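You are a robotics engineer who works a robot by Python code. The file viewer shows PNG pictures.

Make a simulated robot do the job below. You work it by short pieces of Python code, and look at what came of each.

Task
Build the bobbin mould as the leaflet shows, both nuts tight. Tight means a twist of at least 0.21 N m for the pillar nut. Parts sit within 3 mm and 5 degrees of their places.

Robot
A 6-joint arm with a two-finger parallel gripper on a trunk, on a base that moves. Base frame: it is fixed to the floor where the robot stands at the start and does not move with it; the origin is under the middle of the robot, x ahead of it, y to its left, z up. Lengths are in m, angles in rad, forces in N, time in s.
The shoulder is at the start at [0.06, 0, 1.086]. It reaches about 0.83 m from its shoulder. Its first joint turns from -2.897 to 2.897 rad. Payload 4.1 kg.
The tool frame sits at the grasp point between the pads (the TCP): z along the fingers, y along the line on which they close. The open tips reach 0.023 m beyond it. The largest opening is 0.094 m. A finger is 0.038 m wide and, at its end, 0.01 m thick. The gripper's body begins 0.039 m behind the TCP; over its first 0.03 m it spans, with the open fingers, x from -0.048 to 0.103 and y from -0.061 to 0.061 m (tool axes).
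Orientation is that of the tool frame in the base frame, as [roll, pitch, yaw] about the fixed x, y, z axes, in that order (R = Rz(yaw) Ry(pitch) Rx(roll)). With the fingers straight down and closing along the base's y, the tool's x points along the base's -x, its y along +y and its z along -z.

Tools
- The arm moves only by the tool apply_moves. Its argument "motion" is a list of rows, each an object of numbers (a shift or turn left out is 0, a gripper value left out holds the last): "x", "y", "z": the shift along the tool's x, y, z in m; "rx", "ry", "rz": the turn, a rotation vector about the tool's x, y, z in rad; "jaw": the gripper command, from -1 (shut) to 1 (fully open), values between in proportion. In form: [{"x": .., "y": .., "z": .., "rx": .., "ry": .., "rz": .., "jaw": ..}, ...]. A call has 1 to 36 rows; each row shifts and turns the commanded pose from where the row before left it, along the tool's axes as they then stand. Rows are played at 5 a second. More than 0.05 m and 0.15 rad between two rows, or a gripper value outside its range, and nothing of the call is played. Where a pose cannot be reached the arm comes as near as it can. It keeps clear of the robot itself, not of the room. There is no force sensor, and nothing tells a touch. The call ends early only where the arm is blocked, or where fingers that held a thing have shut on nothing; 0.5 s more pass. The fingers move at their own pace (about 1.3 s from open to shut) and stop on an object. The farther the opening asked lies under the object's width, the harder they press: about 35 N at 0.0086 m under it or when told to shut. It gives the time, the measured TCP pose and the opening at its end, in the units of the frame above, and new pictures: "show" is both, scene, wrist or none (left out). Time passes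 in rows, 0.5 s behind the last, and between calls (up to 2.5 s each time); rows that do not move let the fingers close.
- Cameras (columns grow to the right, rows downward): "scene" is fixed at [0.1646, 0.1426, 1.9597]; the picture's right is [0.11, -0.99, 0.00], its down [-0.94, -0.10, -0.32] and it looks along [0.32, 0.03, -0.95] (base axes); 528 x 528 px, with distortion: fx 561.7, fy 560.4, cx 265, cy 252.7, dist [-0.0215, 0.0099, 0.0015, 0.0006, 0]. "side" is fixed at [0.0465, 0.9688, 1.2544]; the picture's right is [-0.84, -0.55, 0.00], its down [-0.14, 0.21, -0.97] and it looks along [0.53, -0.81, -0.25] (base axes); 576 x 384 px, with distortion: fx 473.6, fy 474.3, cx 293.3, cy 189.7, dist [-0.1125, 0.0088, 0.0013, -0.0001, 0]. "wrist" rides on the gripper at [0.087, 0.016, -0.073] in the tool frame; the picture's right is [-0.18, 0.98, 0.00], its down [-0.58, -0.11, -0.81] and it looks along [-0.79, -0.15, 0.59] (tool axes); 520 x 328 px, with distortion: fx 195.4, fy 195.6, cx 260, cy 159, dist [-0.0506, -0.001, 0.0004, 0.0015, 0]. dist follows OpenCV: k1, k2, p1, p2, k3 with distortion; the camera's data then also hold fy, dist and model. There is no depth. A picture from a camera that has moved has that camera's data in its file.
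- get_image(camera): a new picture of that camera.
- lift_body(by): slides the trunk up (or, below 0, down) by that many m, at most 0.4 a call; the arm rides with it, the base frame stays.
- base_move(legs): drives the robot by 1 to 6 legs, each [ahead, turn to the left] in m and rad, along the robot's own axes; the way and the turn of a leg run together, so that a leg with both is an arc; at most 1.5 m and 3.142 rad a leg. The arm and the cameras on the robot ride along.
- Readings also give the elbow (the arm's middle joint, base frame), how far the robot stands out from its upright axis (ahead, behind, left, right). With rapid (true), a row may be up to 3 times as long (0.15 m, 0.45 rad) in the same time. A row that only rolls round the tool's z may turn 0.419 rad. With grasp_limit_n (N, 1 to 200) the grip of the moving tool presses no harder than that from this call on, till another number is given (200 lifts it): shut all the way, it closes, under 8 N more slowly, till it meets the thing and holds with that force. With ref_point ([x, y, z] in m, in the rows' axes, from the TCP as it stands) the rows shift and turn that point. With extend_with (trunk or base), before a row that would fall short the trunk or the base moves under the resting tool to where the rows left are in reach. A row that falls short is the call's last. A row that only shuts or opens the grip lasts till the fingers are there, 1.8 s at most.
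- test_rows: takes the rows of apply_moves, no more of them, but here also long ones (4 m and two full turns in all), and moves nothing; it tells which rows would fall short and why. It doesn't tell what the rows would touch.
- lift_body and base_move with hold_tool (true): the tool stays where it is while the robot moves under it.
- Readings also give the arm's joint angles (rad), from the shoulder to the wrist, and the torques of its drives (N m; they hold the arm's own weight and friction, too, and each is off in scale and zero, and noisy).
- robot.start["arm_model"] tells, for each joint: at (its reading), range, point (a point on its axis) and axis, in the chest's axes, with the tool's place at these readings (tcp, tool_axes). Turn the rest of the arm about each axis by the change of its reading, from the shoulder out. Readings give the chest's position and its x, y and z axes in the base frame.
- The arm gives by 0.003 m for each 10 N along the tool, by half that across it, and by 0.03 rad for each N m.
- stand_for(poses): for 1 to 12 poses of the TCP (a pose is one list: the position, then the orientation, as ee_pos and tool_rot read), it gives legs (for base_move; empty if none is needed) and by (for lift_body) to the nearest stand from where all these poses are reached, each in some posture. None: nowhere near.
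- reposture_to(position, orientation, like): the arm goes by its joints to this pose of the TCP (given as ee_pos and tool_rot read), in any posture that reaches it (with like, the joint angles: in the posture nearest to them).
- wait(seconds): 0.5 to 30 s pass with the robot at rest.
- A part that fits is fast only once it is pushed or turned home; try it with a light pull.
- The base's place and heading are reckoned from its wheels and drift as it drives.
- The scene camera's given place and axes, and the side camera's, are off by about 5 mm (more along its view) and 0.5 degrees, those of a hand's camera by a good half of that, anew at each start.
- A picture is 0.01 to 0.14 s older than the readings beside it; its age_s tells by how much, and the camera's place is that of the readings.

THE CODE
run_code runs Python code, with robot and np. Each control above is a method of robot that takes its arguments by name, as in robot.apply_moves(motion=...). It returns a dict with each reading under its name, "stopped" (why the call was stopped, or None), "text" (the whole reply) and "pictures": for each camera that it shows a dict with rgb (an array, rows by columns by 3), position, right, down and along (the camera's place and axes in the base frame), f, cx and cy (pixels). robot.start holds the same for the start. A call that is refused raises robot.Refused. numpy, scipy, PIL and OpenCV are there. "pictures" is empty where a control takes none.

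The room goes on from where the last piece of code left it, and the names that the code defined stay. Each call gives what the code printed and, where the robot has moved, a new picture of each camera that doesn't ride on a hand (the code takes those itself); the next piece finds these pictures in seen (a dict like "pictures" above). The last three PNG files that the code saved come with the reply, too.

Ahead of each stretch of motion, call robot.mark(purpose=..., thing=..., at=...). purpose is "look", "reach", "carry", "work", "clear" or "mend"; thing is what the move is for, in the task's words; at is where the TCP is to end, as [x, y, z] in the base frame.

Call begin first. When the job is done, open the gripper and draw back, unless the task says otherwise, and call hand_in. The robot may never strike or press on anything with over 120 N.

Request:
begin()

```text
The code runs in /workdir/runs/start0.
t: 0.0
ee_pos: [0.0922, 0.3475, 1.2107]
tool_rot: [-3.141, 0.0, -3.141]
opening: 0.0938
joint angles: [-1.478, -0.084, 0.0, 1.798, 0.0, 1.428, 1.478]
joint torques: [0.52, -7.23, 0.2, -6.95, 0.09, 0.01, 0.0]
elbow: [0.0618, 0.0113, 1.4029]
trunk travel left (down, up): [-0.516, 0.074]
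robot x, y, heading: [-0.0027, -0.0022, 0.005]
stands out: [0.255, 0.255, 0.408, 0.268]
chest position: [-0.0005, -0.0002, 1.0859]
chest axes: [[1.0, 0.0, 0.0], [0.0, 1.0, -0.0001], [0.0, 0.0001, 1.0]]
at 0 s; pictures: scene, side
```

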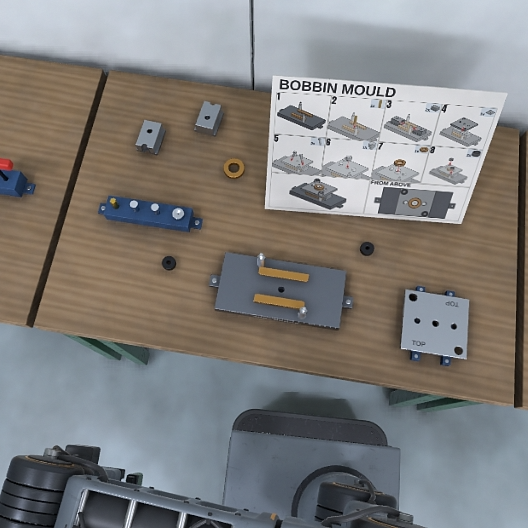

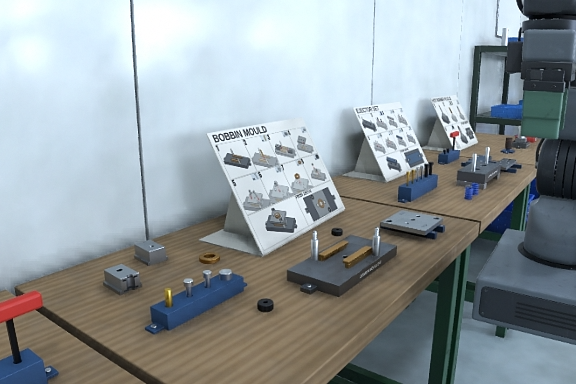

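```python
import cv2, os
from PIL import Image
print(robot.start.keys())
for k,v in robot.start.items():
    if k not in ('pictures',): print(k, v)
for k,v in robot.start['pictures'].items():
    print(k, {a:b for a,b in v.items() if a!='rgb'})
def crop(p,x0,y0,x1,y1,s,name):
    im=p['rgb'] if isinstance(p,dict) else p
    c=cv2.resize(im[y0:y1,x0:x1],None,fx=s,fy=s,interpolation=cv2.INTER_CUBIC)
    Image.fromarray(c).save(name)
S0=robot.start['pictures']['scene']; D0=robot.start['pictures']['side']
crop(S0,255,65,515,235,5,'a.png')
crop(D0,190,110,360,265,6,'b.png')
r=robot.get_image(camera='wrist'); W=r['pictures']['wrist']
crop(W,0,0,520,328,2,'c.png')
print(r['text'])
```

```text
dict_keys(['stopped', 'text', 't', 'ee_pos', 'tool_rot', 'opening', 'joint angles', 'joint torques', 'elbow', 'trunk travel left (down, up)', 'robot x, y, heading', 'stands out', 'chest position', 'chest axes', 'pictures', 'arm_model'])
stopped None
text t: 0.0
ee_pos: [0.0922, 0.3475, 1.2107]
tool_rot: [-3.141, 0.0, -3.141]
opening: 0.0938
joint angles: [-1.478, -0.084, 0.0, 1.798, 0.0, 1.428, 1.478]
joint torques: [0.52, -7.23, 0.2, -6.95, 0.09, 0.01, 0.0]
elbow: [0.0618, 0.0113, 1.4029]
trunk travel left (down, up): [-0.516, 0.074]
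robot x, y, heading: [-0.0027, -0.0022, 0.005]
stands out: [0.255, 0.255, 0.408, 0.268]
chest position: [-0.0005, -0.0002, 1.0859]
chest axes: [[1.0, 0.0, 0.0], [0.0, 1.0, -0.0001], [0.0, 0.0001, 1.0]]
t 0.0
ee_pos [0.0922, 0.3475, 1.2107]
tool_rot [-3.141, 0.0, -3.141]
opening 0.0938
joint angles [-1.478, -0.084, 0.0, 1.798, 0.0, 1.428, 1.478]
joint torques [0.52, -7.23, 0.2, -6.95, 0.09, 0.01, 0.0]
elbow [0.0618, 0.0113, 1.4029]
trunk travel left (down, up) [-0.516, 0.074]
robot x, y, heading [-0.0027, -0.0022, 0.005]
stands out [0.255, 0.255, 0.408, 0.268]
chest position [-0.0005, -0.0002, 1.0859]
chest axes [[1.0, 0.0, 0.0], [0.0, 1.0, -0.0001], [0.0, 0.0001, 1.0]]
arm_model {'at': [-1.47812, -0.08308, 0.0, 1.79769, 0.0, 1.42698, 1.47812], 'range': [[-2.86234, 2.86234], [-1.46608, 2.05949], [0.0, 0.0], [0.03491, 2.56563], [-2.86234, 2.86234], [-2.00713, 2.00713], [-3.00197, 3.00197]], 'point': [[0.06, -0.0001, -0.1608], [0.06, -0.0001, 0.0001], [0.0593, -0.0079, 0.0934], [0.061, 0.01, 0.3142], [0.0714, 0.1214, 0.3346], [0.0923, 0.3471, 0.3018], [0.0923, 0.3471, 0.2318]], 'axis': [[0.0, 0.0001, -1.0], [-0.9957, 0.0925, 0.0001], [0.0, 0.0, 0.0], [-0.9957, 0.0925, 0.0001], [0.0916, 0.9854, -0.1432], [-0.9957, 0.0925, 0.0], [0.0, 0.0001, -1.0]], 'slides': [False, False, False, False, False, False, False], 'tcp': [0.0923, 0.3471, 0.1248], 'tool_axes': [[-1.0, 0.0, 0.0], [0.0, 1.0, 0.0001], [0.0, 0.0001, -1.0]]}
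scene {'position': array([0.1646, 0.1426, 1.9597]), 'right': array([ 0.1096, -0.994 ,  0.    ]), 'down': array([-0.9424, -0.1039, -0.318 ]), 'along': array([ 0.3161,  0.0348, -0.9481]), 'f': 561.7, 'cx': 265.0, 'cy': 252.7, 'fy': 560.4, 'dist': array([-0.0215,  0.0099,  0.0015,  0.0006,  0.    ]), 'model': 'radial', 'age_s': 0.087}
wrist {'position': array([0.0046, 0.3636, 1.2846]), 'right': array([ 0.1855,  0.9826, -0.0017]), 'down': array([ 0.581 , -0.1083,  0.8067]), 'along': array([ 0.7925, -0.1506, -0.5911]), 'f': 195.4, 'cx': 260.0, 'cy': 159.0, 'fy': 195.6, 'dist': array([-0.0506, -0.001 ,  0.0004,  0.0015,  0.    ]), 'model': 'radial', 'age_s': 0.072}
side {'position': array([0.0465, 0.9688, 1.2544]), 'right': array([-0.8372, -0.5469,  0.    ]), 'down': array([-0.1375,  0.2106, -0.9679]), 'along': array([ 0.5293, -0.8103, -0.2515]), 'f': 473.6, 'cx': 293.3, 'cy': 189.7, 'fy': 474.3, 'dist': array([-1.125e-01,  8.800e-03,  1.300e-03, -1.000e-04,  0.000e+00]), 'model': 'radial', 'age_s': 0.081}
taken
at 0 s; pictures: a.png, b.png, c.png
```

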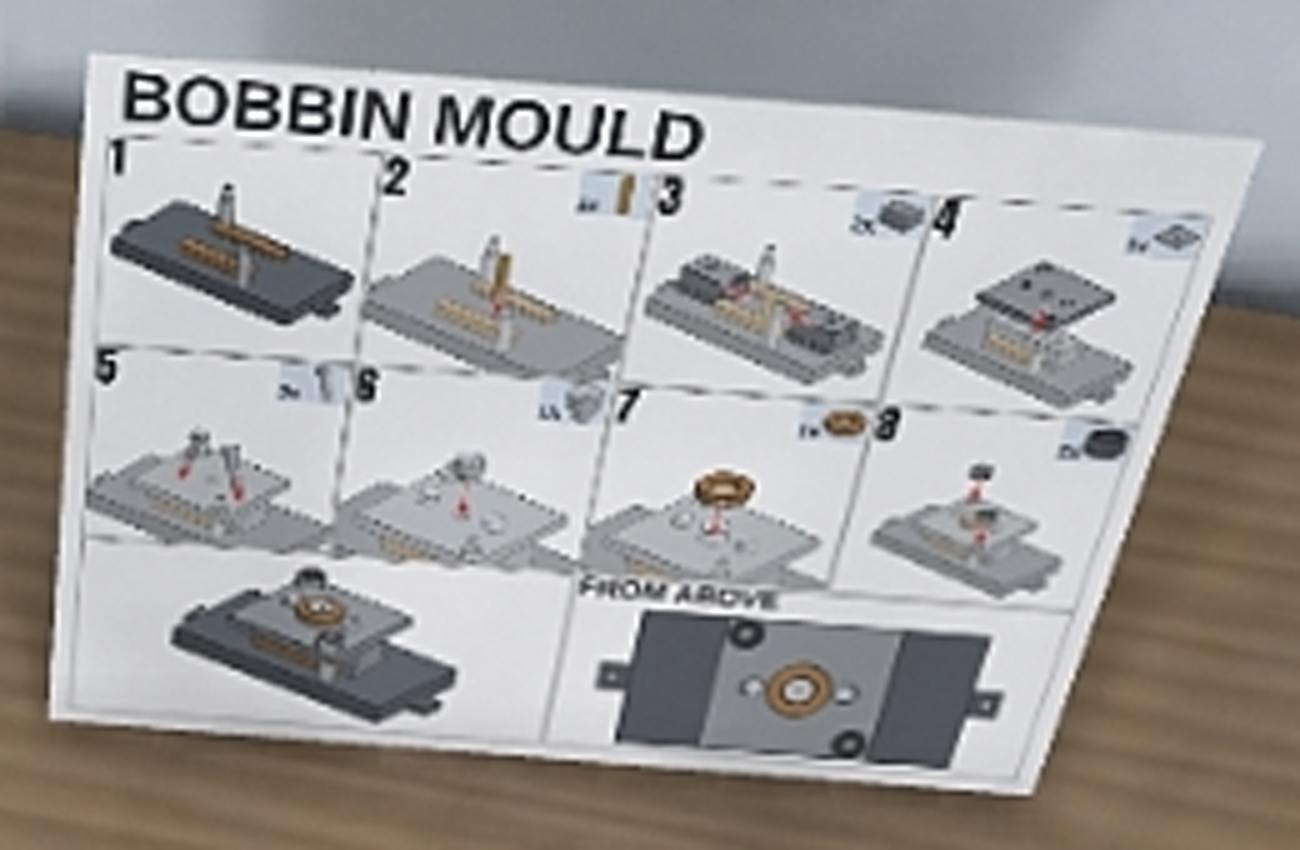

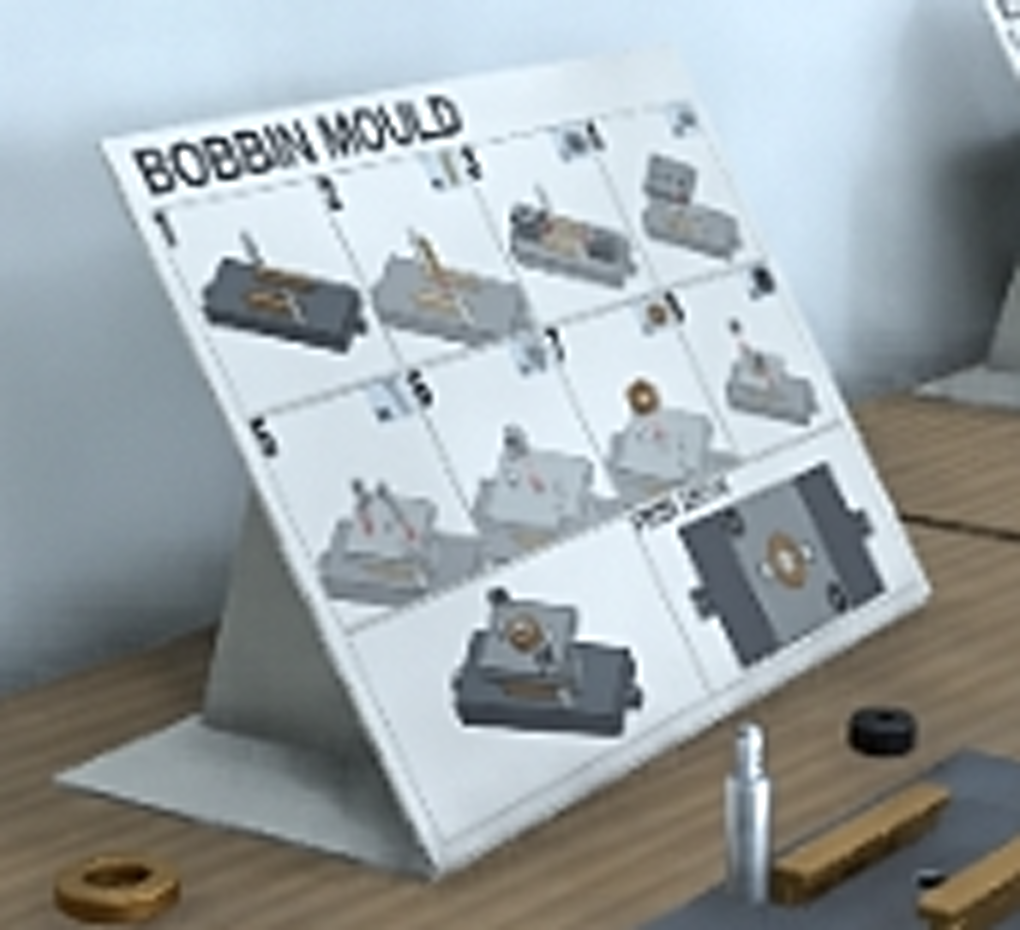

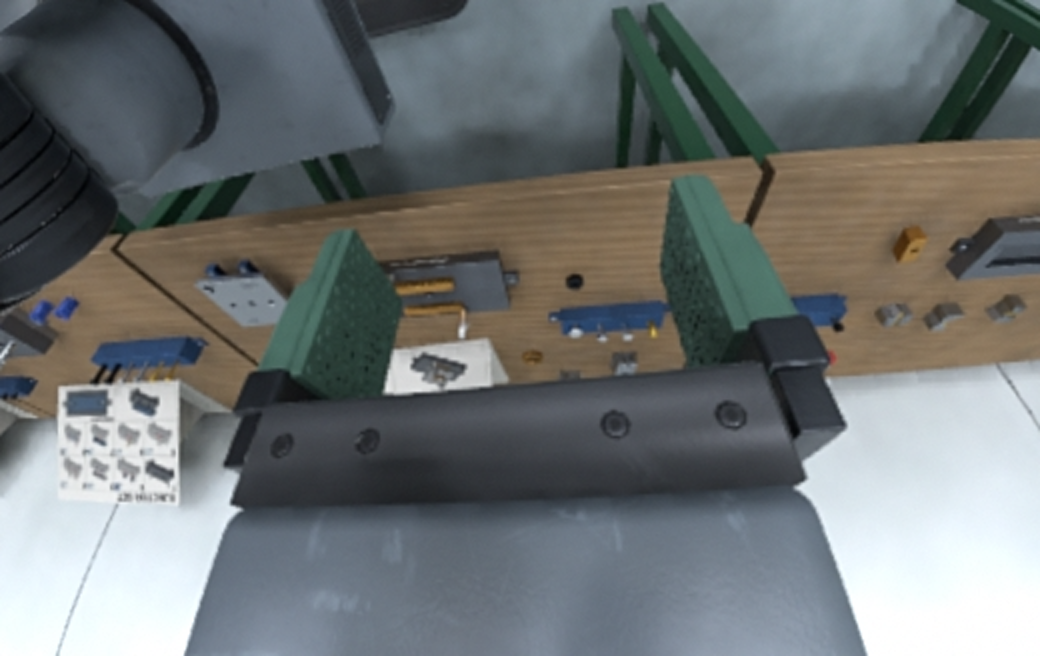

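```python
crop(S0,85,85,265,285,6,'a.png')
crop(S0,195,225,485,380,5,'b.png')
crop(D0,85,225,295,345,7,'c.png')
```

```text
at 0 s; pictures: a.png, b.png, c.png
```

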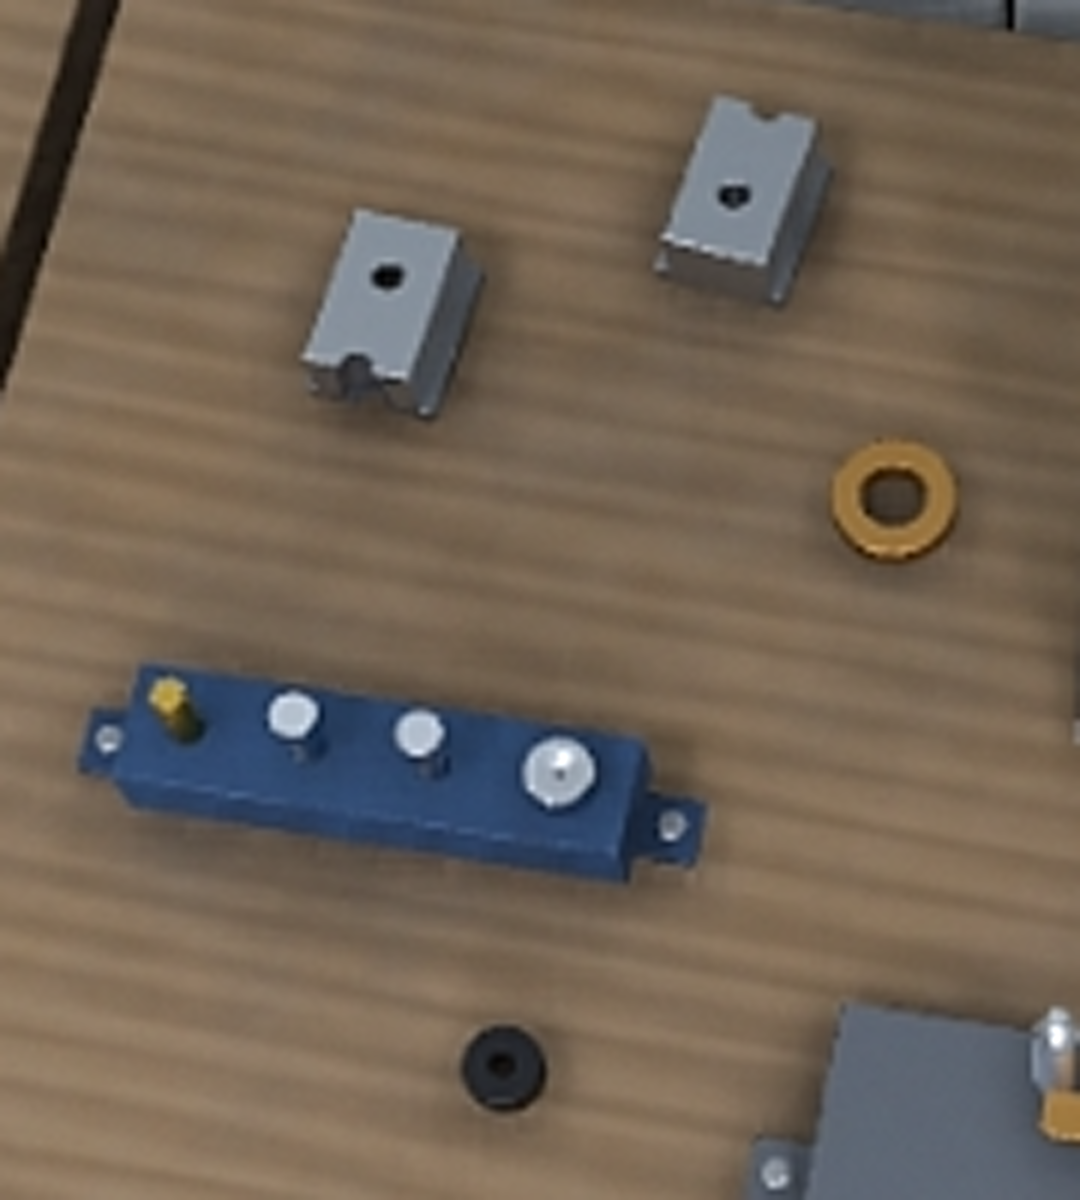

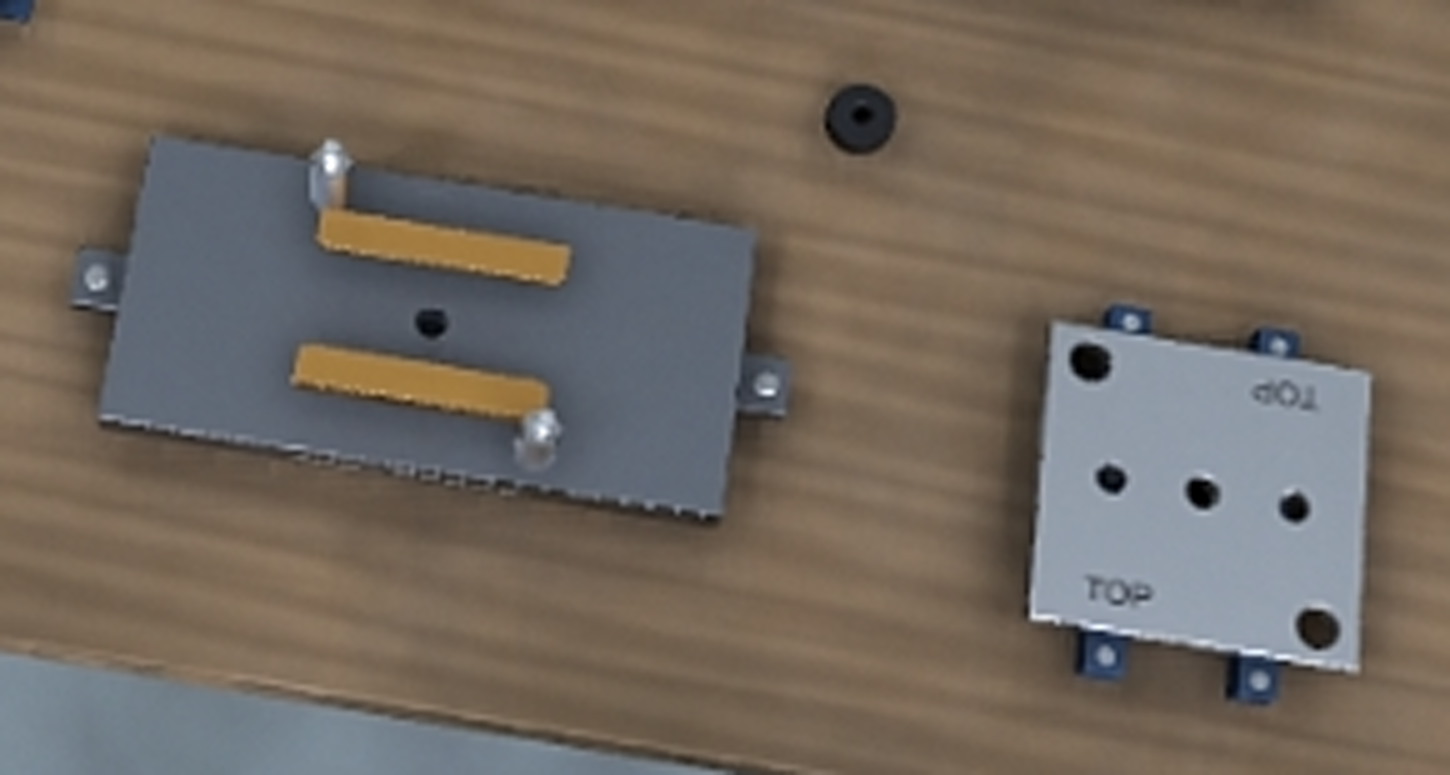

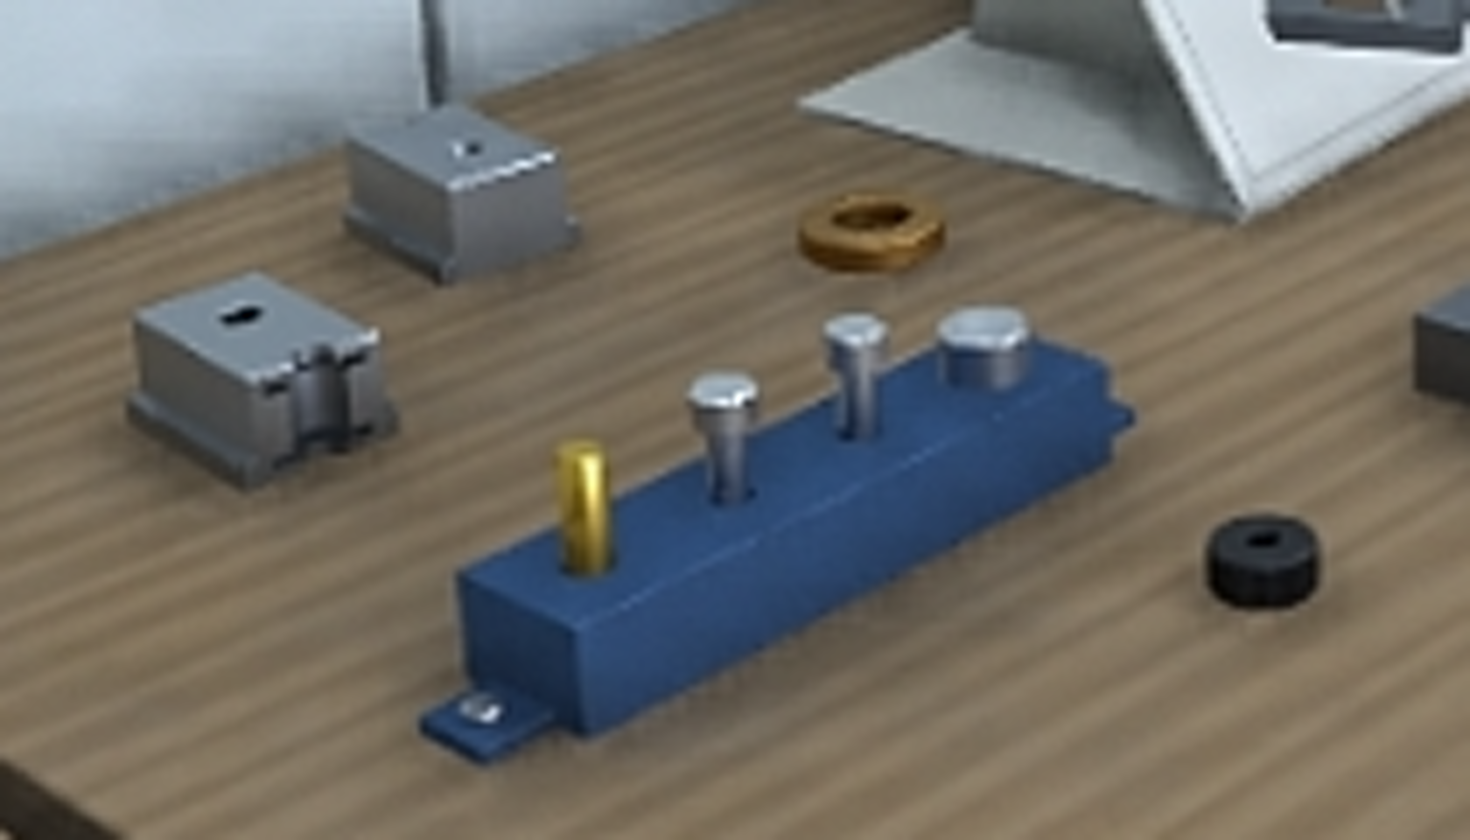

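```python
def avg(cam,n=8):
    ps=[robot.get_image(camera=cam)['pictures'][cam] for i in range(n)]
    p=dict(ps[-1]); p['rgb']=np.clip(np.mean([q['rgb'].astype(float) for q in ps],0),0,255).round().astype(np.uint8)
    p['sd']=np.std([q['rgb'].astype(float) for q in ps],0).mean()
    return p
SA=avg('scene'); DA=avg('side'); WA=avg('wrist')
print(SA['sd'],DA['sd'],WA['sd'])
r=robot.get_image(camera='side'); print({k:v for k,v in r.items() if k!='pictures'})
crop(DA,275,195,460,305,8,'a.png')
crop(SA,268,85,390,190,11,'b.png')
crop(SA,375,92,505,200,11,'c.png')
```

```text
0.7048683265239508 0.6982442927444181 4.5622302432018715
{'stopped': None, 'text': 'taken', 'taken': ''}
at 0 s; pictures: a.png, b.png, c.png
```

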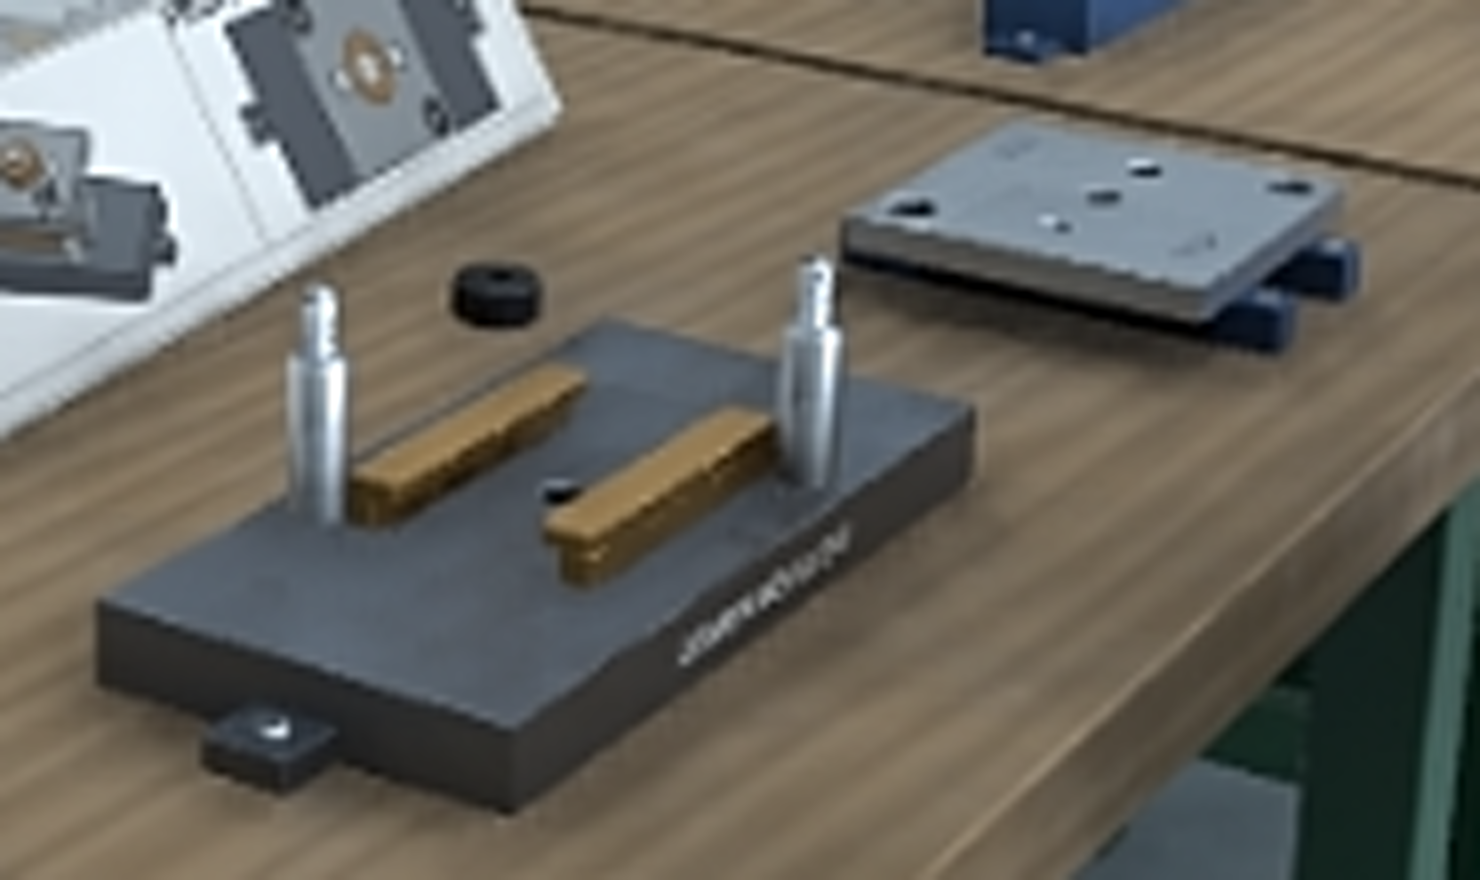

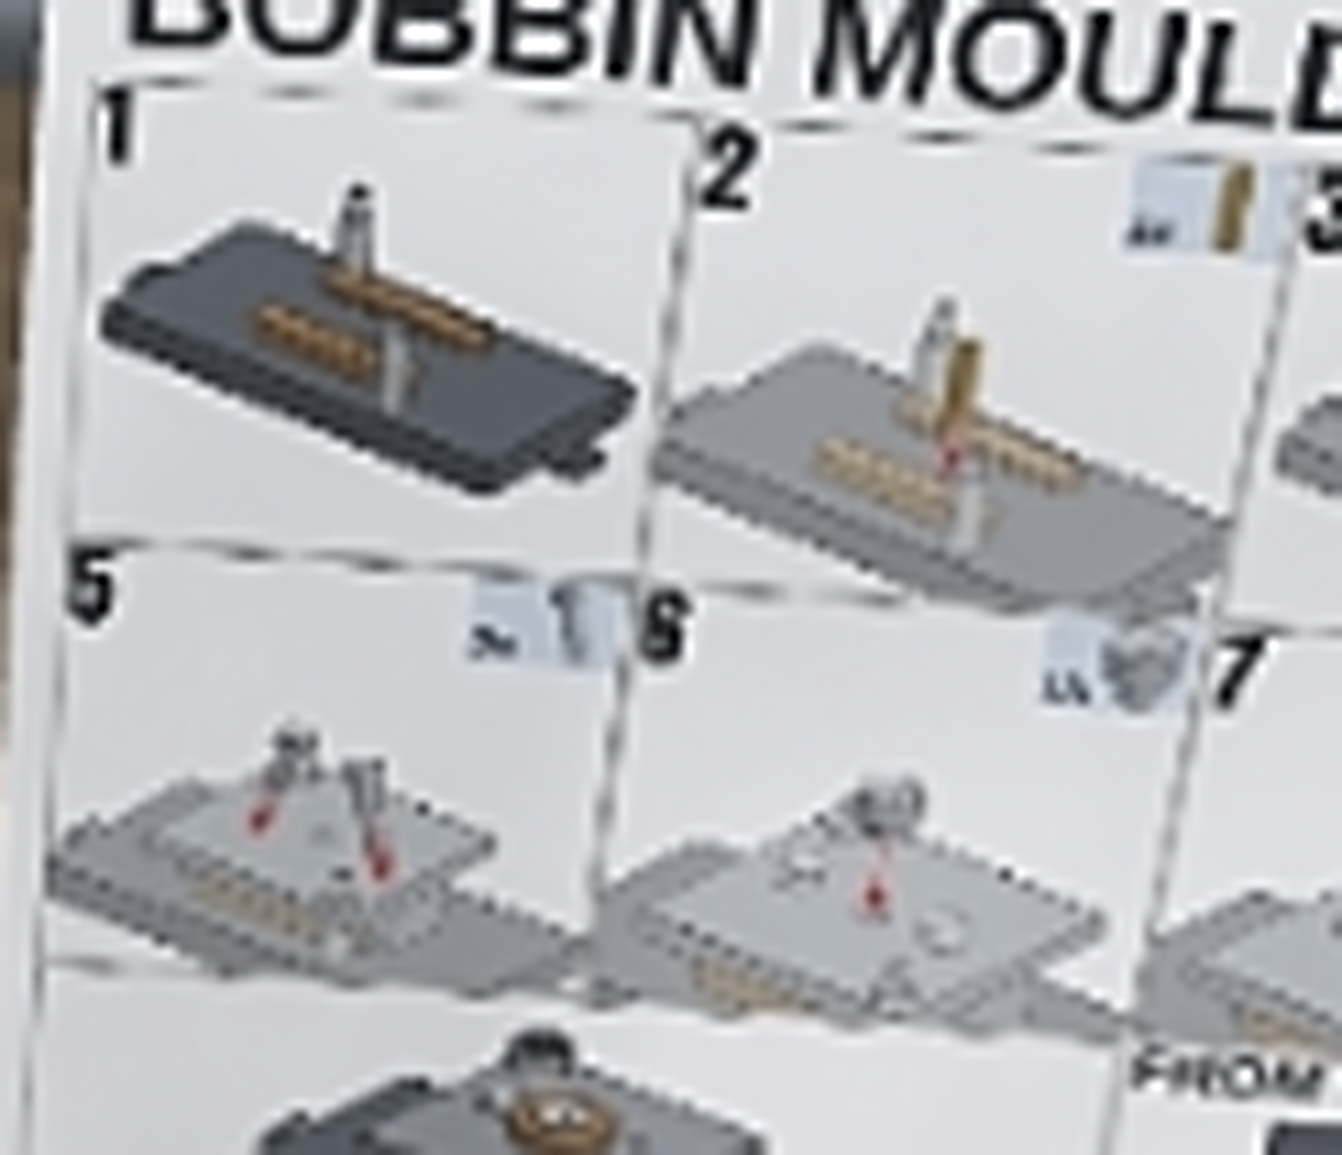

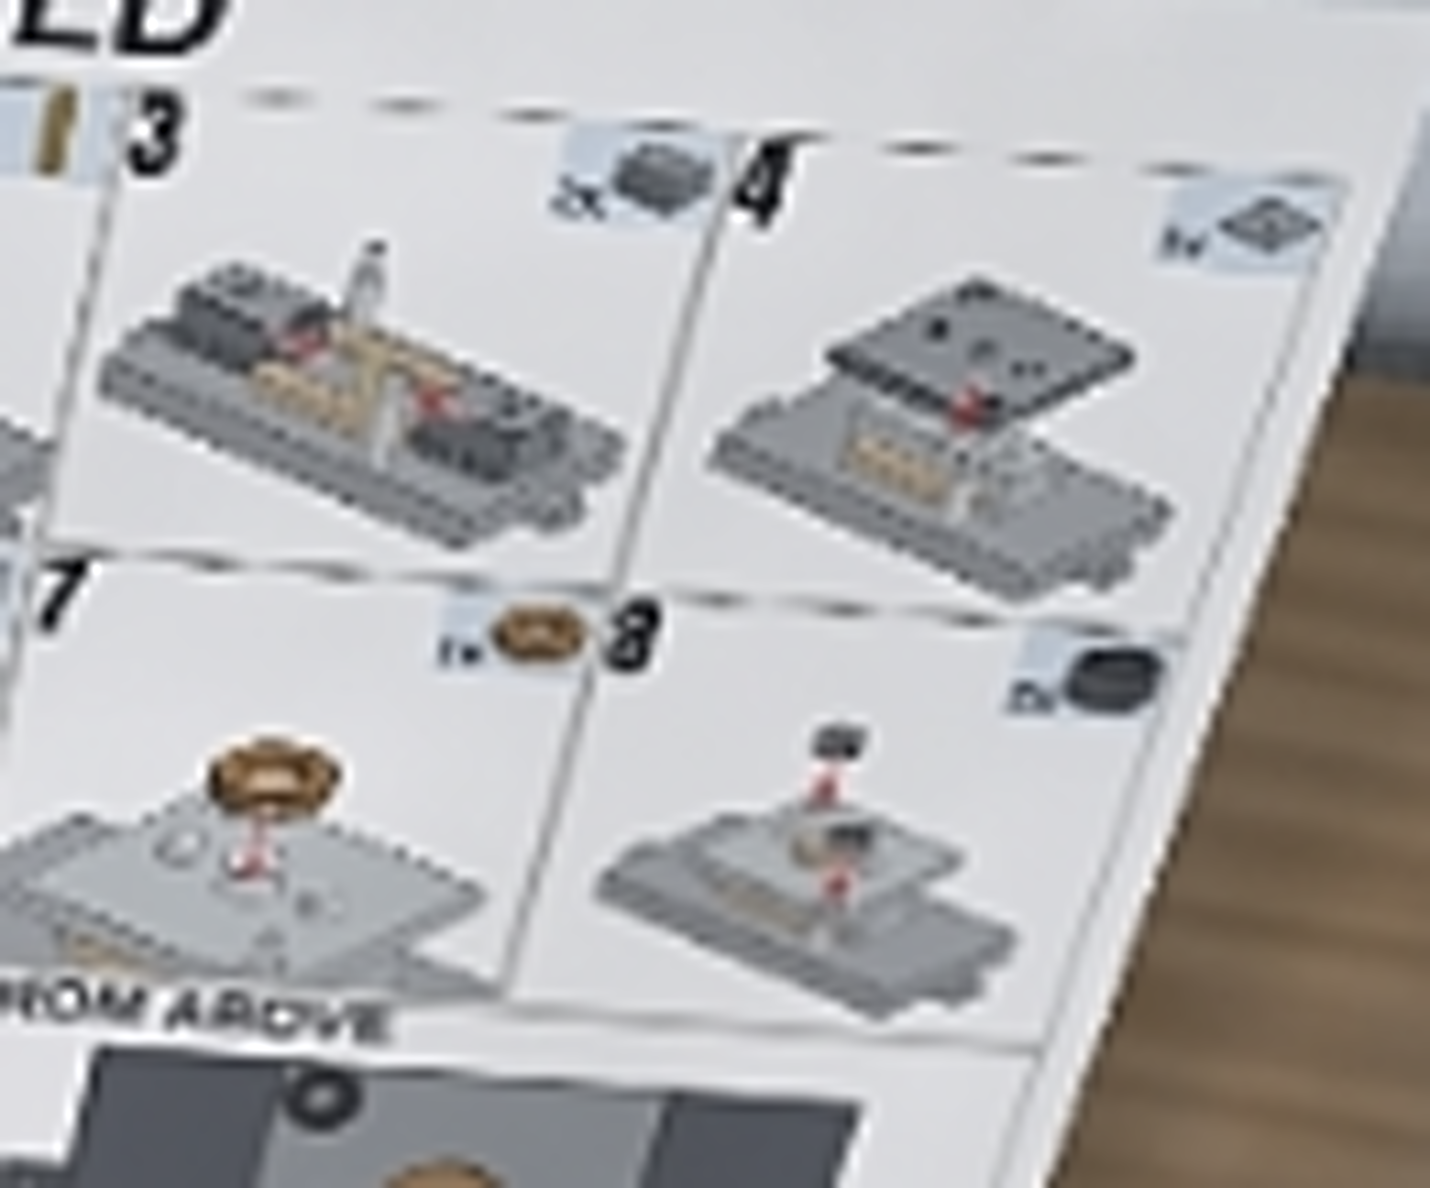

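```python
from scipy.spatial.transform import Rotation as Rot
from scipy.optimize import least_squares
np.set_printoptions(precision=4,suppress=True,linewidth=160)
def Kof(p): return np.array([[p['f'],0,p['cx']],[0,p['fy'],p['cy']],[0,0,1.]])
def Rof(p):
    M=np.array([p['right'],p['down'],p['along']],float).T
    u,s,vt=np.linalg.svd(M); return u@vt
def ray(p,uv):
    n=cv2.undistortPointsIter(np.array(uv,float).reshape(-1,1,2),Kof(p),np.array(p['dist'],float),None,None,(3,50,1e-9)).reshape(-1,2)
    d=np.c_[n,np.ones(len(n))]@Rof(p).T
    d/=np.linalg.norm(d,axis=1)[:,None]
    return d[0] if np.ndim(uv)==1 else d
def proj(p,X):
    X=np.array(X,float); Y=(X.reshape(-1,3)-p['position'])@Rof(p)
    x=Y[:,0]/Y[:,2]; y=Y[:,1]/Y[:,2]; k1,k2,p1,p2,k3=p['dist']; r2=x*x+y*y
    g=1+k1*r2+k2*r2*r2+k3*r2**3
    xd=x*g+2*p1*x*y+p2*(r2+2*x*x); yd=y*g+p1*(r2+2*y*y)+2*p2*x*y
    o=np.c_[p['f']*xd+p['cx'],p['fy']*yd+p['cy']]
    return o[0] if X.ndim==1 else o
def onz(p,uv,z):
    d=ray(p,uv); c=np.array(p['position'])
    if d.ndim==1: return c+d*(z-c[2])/d[2]
    return c+d*((z-c[2])/d[:,2])[:,None]
def tri(obs):
    A=np.zeros((3,3)); b=np.zeros(3)
    for p,uv in obs:
        d=ray(p,uv); M=np.eye(3)-np.outer(d,d); A+=M; b+=M@p['position']
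    X=np.linalg.solve(A,b)
    return X,[np.round(proj(p,X)-uv,2) for p,uv in obs]
def un(x0,y0,s): return lambda u,v: np.array([x0+(u+.5)/s-.5,y0+(v+.5)/s-.5])
sa=un(85,85,6); dc=un(85,225,7); sb=un(195,225,5); da=un(275,195,8)
F={'core':(sa(169,695),dc(582,447)),'ap1':(sa(293,714),dc(724,386)),'ap2':(sa(420,733),dc(855,326)),'bush':(sa(559,770),dc(984,324)),
'ring':(sa(894,496),dc(871,215)),'nutA':(sa(502,1063),dc(1263,540)),'slA':(sa(387,276),dc(241,317)),'slB':(sa(734,196),dc(467,149)),'hscrL':(sa(108,738),dc(480,706)),
'hold_c1':(sa(141,664),dc(458,573)),'hold_c2':(sa(114,775),dc(580,628)),'hold_c2b':(sa(130,806),dc(585,739)),
'slA_c1':(sa(357,210),dc(134,320)),'slA_c2':(sa(461,230),dc(256,272)),'slA_c3':(sa(410,377),dc(381,336)),'slA_c4':(sa(303,357),dc(255,388)),
'slB_c1':(sa(718,95),dc(346,136)),'slB_c2':(sa(819,121),dc(455,102)),'slB_c3':(sa(768,263),dc(558,154)),'slB_c4':(sa(662,236),dc(447,190)),
'pil1':(sb(331,152),da(319,287)),'pil2':(sb(541,422),da(817,259)),'hole':(sb(431,323),da(563,491)),'nutB':(sb(861,113),da(497,275)),
'ph1':(sb(1090,361),da(912,209)),'pa1':(sb(1111,478),da(1055,222)),'pc':(sb(1202,493),da(1103,197)),'pa2':(sb(1294,507),da(1143,168)),'ph2':(sb(1317,628),da(1291,187)),
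'pl1':(sb(1053,322),da(843,217)),'pl2':(sb(1371,373),da(1020,118)),'pl3':(sb(1358,667),da(1343,180)),'pl4':(sb(1030,616),da(1205,295)),
'b1':(sb(155,137),da(97,602)),'b2':(sb(755,233),da(612,315)),'b3':(sb(720,515),da(975,402)),'b4':(sb(100,417),da(515,730)),'bscrL':(sb(96,276),da(275,725))}
P={}
for k,(a,b) in F.items():
    P[k],e=tri([(SA,a),(DA,b)]); print(k,P[k],e)
```

```text
core [0.5926 0.5021 0.9111] [array([-0.08, -0.16]), array([0.21, 0.1 ])]
ap1 [0.5904 0.4589 0.9103] [array([-0.05, -0.09]), array([0.11, 0.05])]
ap2 [0.5885 0.4151 0.91  ] [array([-0.09, -0.19]), array([0.22, 0.1 ])]
bush [0.5865 0.3694 0.8939] [array([-0.08, -0.19]), array([0.21, 0.09])]
ring [0.719  0.2726 0.861 ] [array([-0.02, -0.04]), array([0.04, 0.02])]
nutA [0.4897 0.3782 0.8635] [array([-0.13, -0.37]), array([0.44, 0.17])]
slA [0.775  0.4641 0.884 ] [array([0.29, 0.49]), array([-0.57, -0.29])]
slB [0.8222 0.3434 0.8837] [array([0.21, 0.4 ]), array([-0.41, -0.21])]
hscrL [0.5942 0.5375 0.8604] [array([0., 0.]), array([-0.01, -0.  ])]
hold_c1 [0.6147 0.5239 0.8819] [array([0.03, 0.05]), array([-0.07, -0.03])]
hold_c2 [0.5724 0.525  0.8816] [array([0.02, 0.03]), array([-0.05, -0.02])]
hold_c2b [0.5718 0.5267 0.8543] [array([-0.02, -0.05]), array([0.06, 0.03])]
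slA_c1 [0.8018 0.4803 0.8823] [array([0.39, 0.64]), array([-0.74, -0.38])]
slA_c2 [0.7979 0.4411 0.8832] [array([0.16, 0.27]), array([-0.31, -0.16])]
slA_c3 [0.7352 0.4487 0.883 ] [array([0.31, 0.56]), array([-0.65, -0.32])]
slA_c4 [0.7388 0.4883 0.8824] [array([0.5 , 0.85]), array([-1.02, -0.51])]
slB_c1 [0.8652 0.3558 0.8826] [array([0.23, 0.42]), array([-0.42, -0.22])]
slB_c2 [0.8582 0.3171 0.8832] [array([0.11, 0.22]), array([-0.21, -0.11])]
slB_c3 [0.7974 0.3278 0.882 ] [array([0.04, 0.07]), array([-0.07, -0.04])]
slB_c4 [0.8034 0.3675 0.8824] [array([0.22, 0.41]), array([-0.42, -0.21])]
pil1 [0.5029 0.1886 0.9343] [array([-0.31, -1.02]), array([0.96, 0.34])]
pil2 [0.4062 0.0988 0.934 ] [array([-0.25, -1.14]), array([1.02, 0.28])]
hole [0.4553 0.1434 0.8742] [array([-0.23, -0.93]), array([0.89, 0.28])]
nutB [ 0.5657 -0.0247  0.8635] [array([-0.07, -0.27]), array([0.22, 0.07])]
ph1 [ 0.4666 -0.1185  0.8767] [array([-0.08, -0.33]), array([0.26, 0.07])]
pa1 [ 0.4211 -0.1274  0.8778] [array([-0.19, -0.9 ]), array([0.7 , 0.17])]
pc [ 0.4186 -0.1634  0.8768] [array([-0.12, -0.58]), array([0.44, 0.1 ])]
pa2 [ 0.4171 -0.1991  0.8771] [array([-0.15, -0.72]), array([0.54, 0.12])]
ph2 [ 0.3705 -0.2085  0.8763] [array([-0.11, -0.54]), array([0.4 , 0.08])]
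pl1 [ 0.4826 -0.1035  0.8751] [array([-0.21, -0.87]), array([0.68, 0.19])]
pl2 [ 0.4729 -0.2295  0.8777] [array([0.01, 0.04]), array([-0.03, -0.01])]
pl3 [ 0.3574 -0.2241  0.8766] [array([-0.14, -0.72]), array([0.53, 0.1 ])]
pl4 [ 0.3636 -0.0989  0.8733] [array([-0.1 , -0.54]), array([0.43, 0.09])]
b1 [0.5212 0.2633 0.8722] [array([-0.21, -0.63]), array([0.66, 0.25])]
b2 [0.5056 0.0169 0.8747] [array([-0.07, -0.28]), array([0.24, 0.08])]
b3 [0.3898 0.023  0.8735] [array([-0.1 , -0.49]), array([0.43, 0.11])]
b4 [0.403  0.2695 0.872 ] [array([-0.18, -0.78]), array([0.83, 0.27])]
bscrL [0.4616 0.2799 0.8624] [array([-0.03, -0.12]), array([0.12, 0.04])]
at 0 s; pictures: none, as the robot has not moved
```

```python
crop(SA,0,310,528,528,3,'a.png')
crop(DA,376,0,576,384,3,'b.png')
crop(WA,0,0,520,328,3,'c.png')
for uv in [(33,326),(520,405),(108,69),(0,323)]: print(uv,onz(SA,uv,0.851))
print(tri([(SA,(231,432)),(DA,(476,277))]))
print(tri([(SA,(400,448)),(DA,(507,229))]))
down=lambda p,yaw=0:[*p,np.pi,0,np.pi+yaw]
print(robot.stand_for(poses=[down([0.83,0.342,0.895]),down([0.77,0.465,0.895]),down([0.593,0.502,0.92]),down([0.46,0.235,0.92],1.57),down([0.45,0.05,0.92],1.57)]))
```

```text
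(33, 326) [0.3295 0.6281 0.851 ]
(520, 405) [ 0.2817 -0.3356  0.851 ]
(108, 69) [0.9483 0.6007 0.851 ]
(0, 323) [0.3281 0.6959 0.851 ]
(array([0.1766, 0.2047, 0.919 ]), [array([-0.1 , -2.61]), array([2.73, 0.45])])
(array([ 0.1786, -0.0948,  0.9152]), [array([-0.03, -0.37]), array([0.3 , 0.03])])
{'stopped': None, 'text': 'legs: [[0.0, 0.927], [0.375, 0.0], [0.0, 0.12]]\nby: -0.2', 'legs': [[0.0, 0.927], [0.375, 0.0], [0.0, 0.12]], 'by': -0.2, 'pictures': {}}
at 0 s; pictures: scene, side, a.png, b.png, c.png
```

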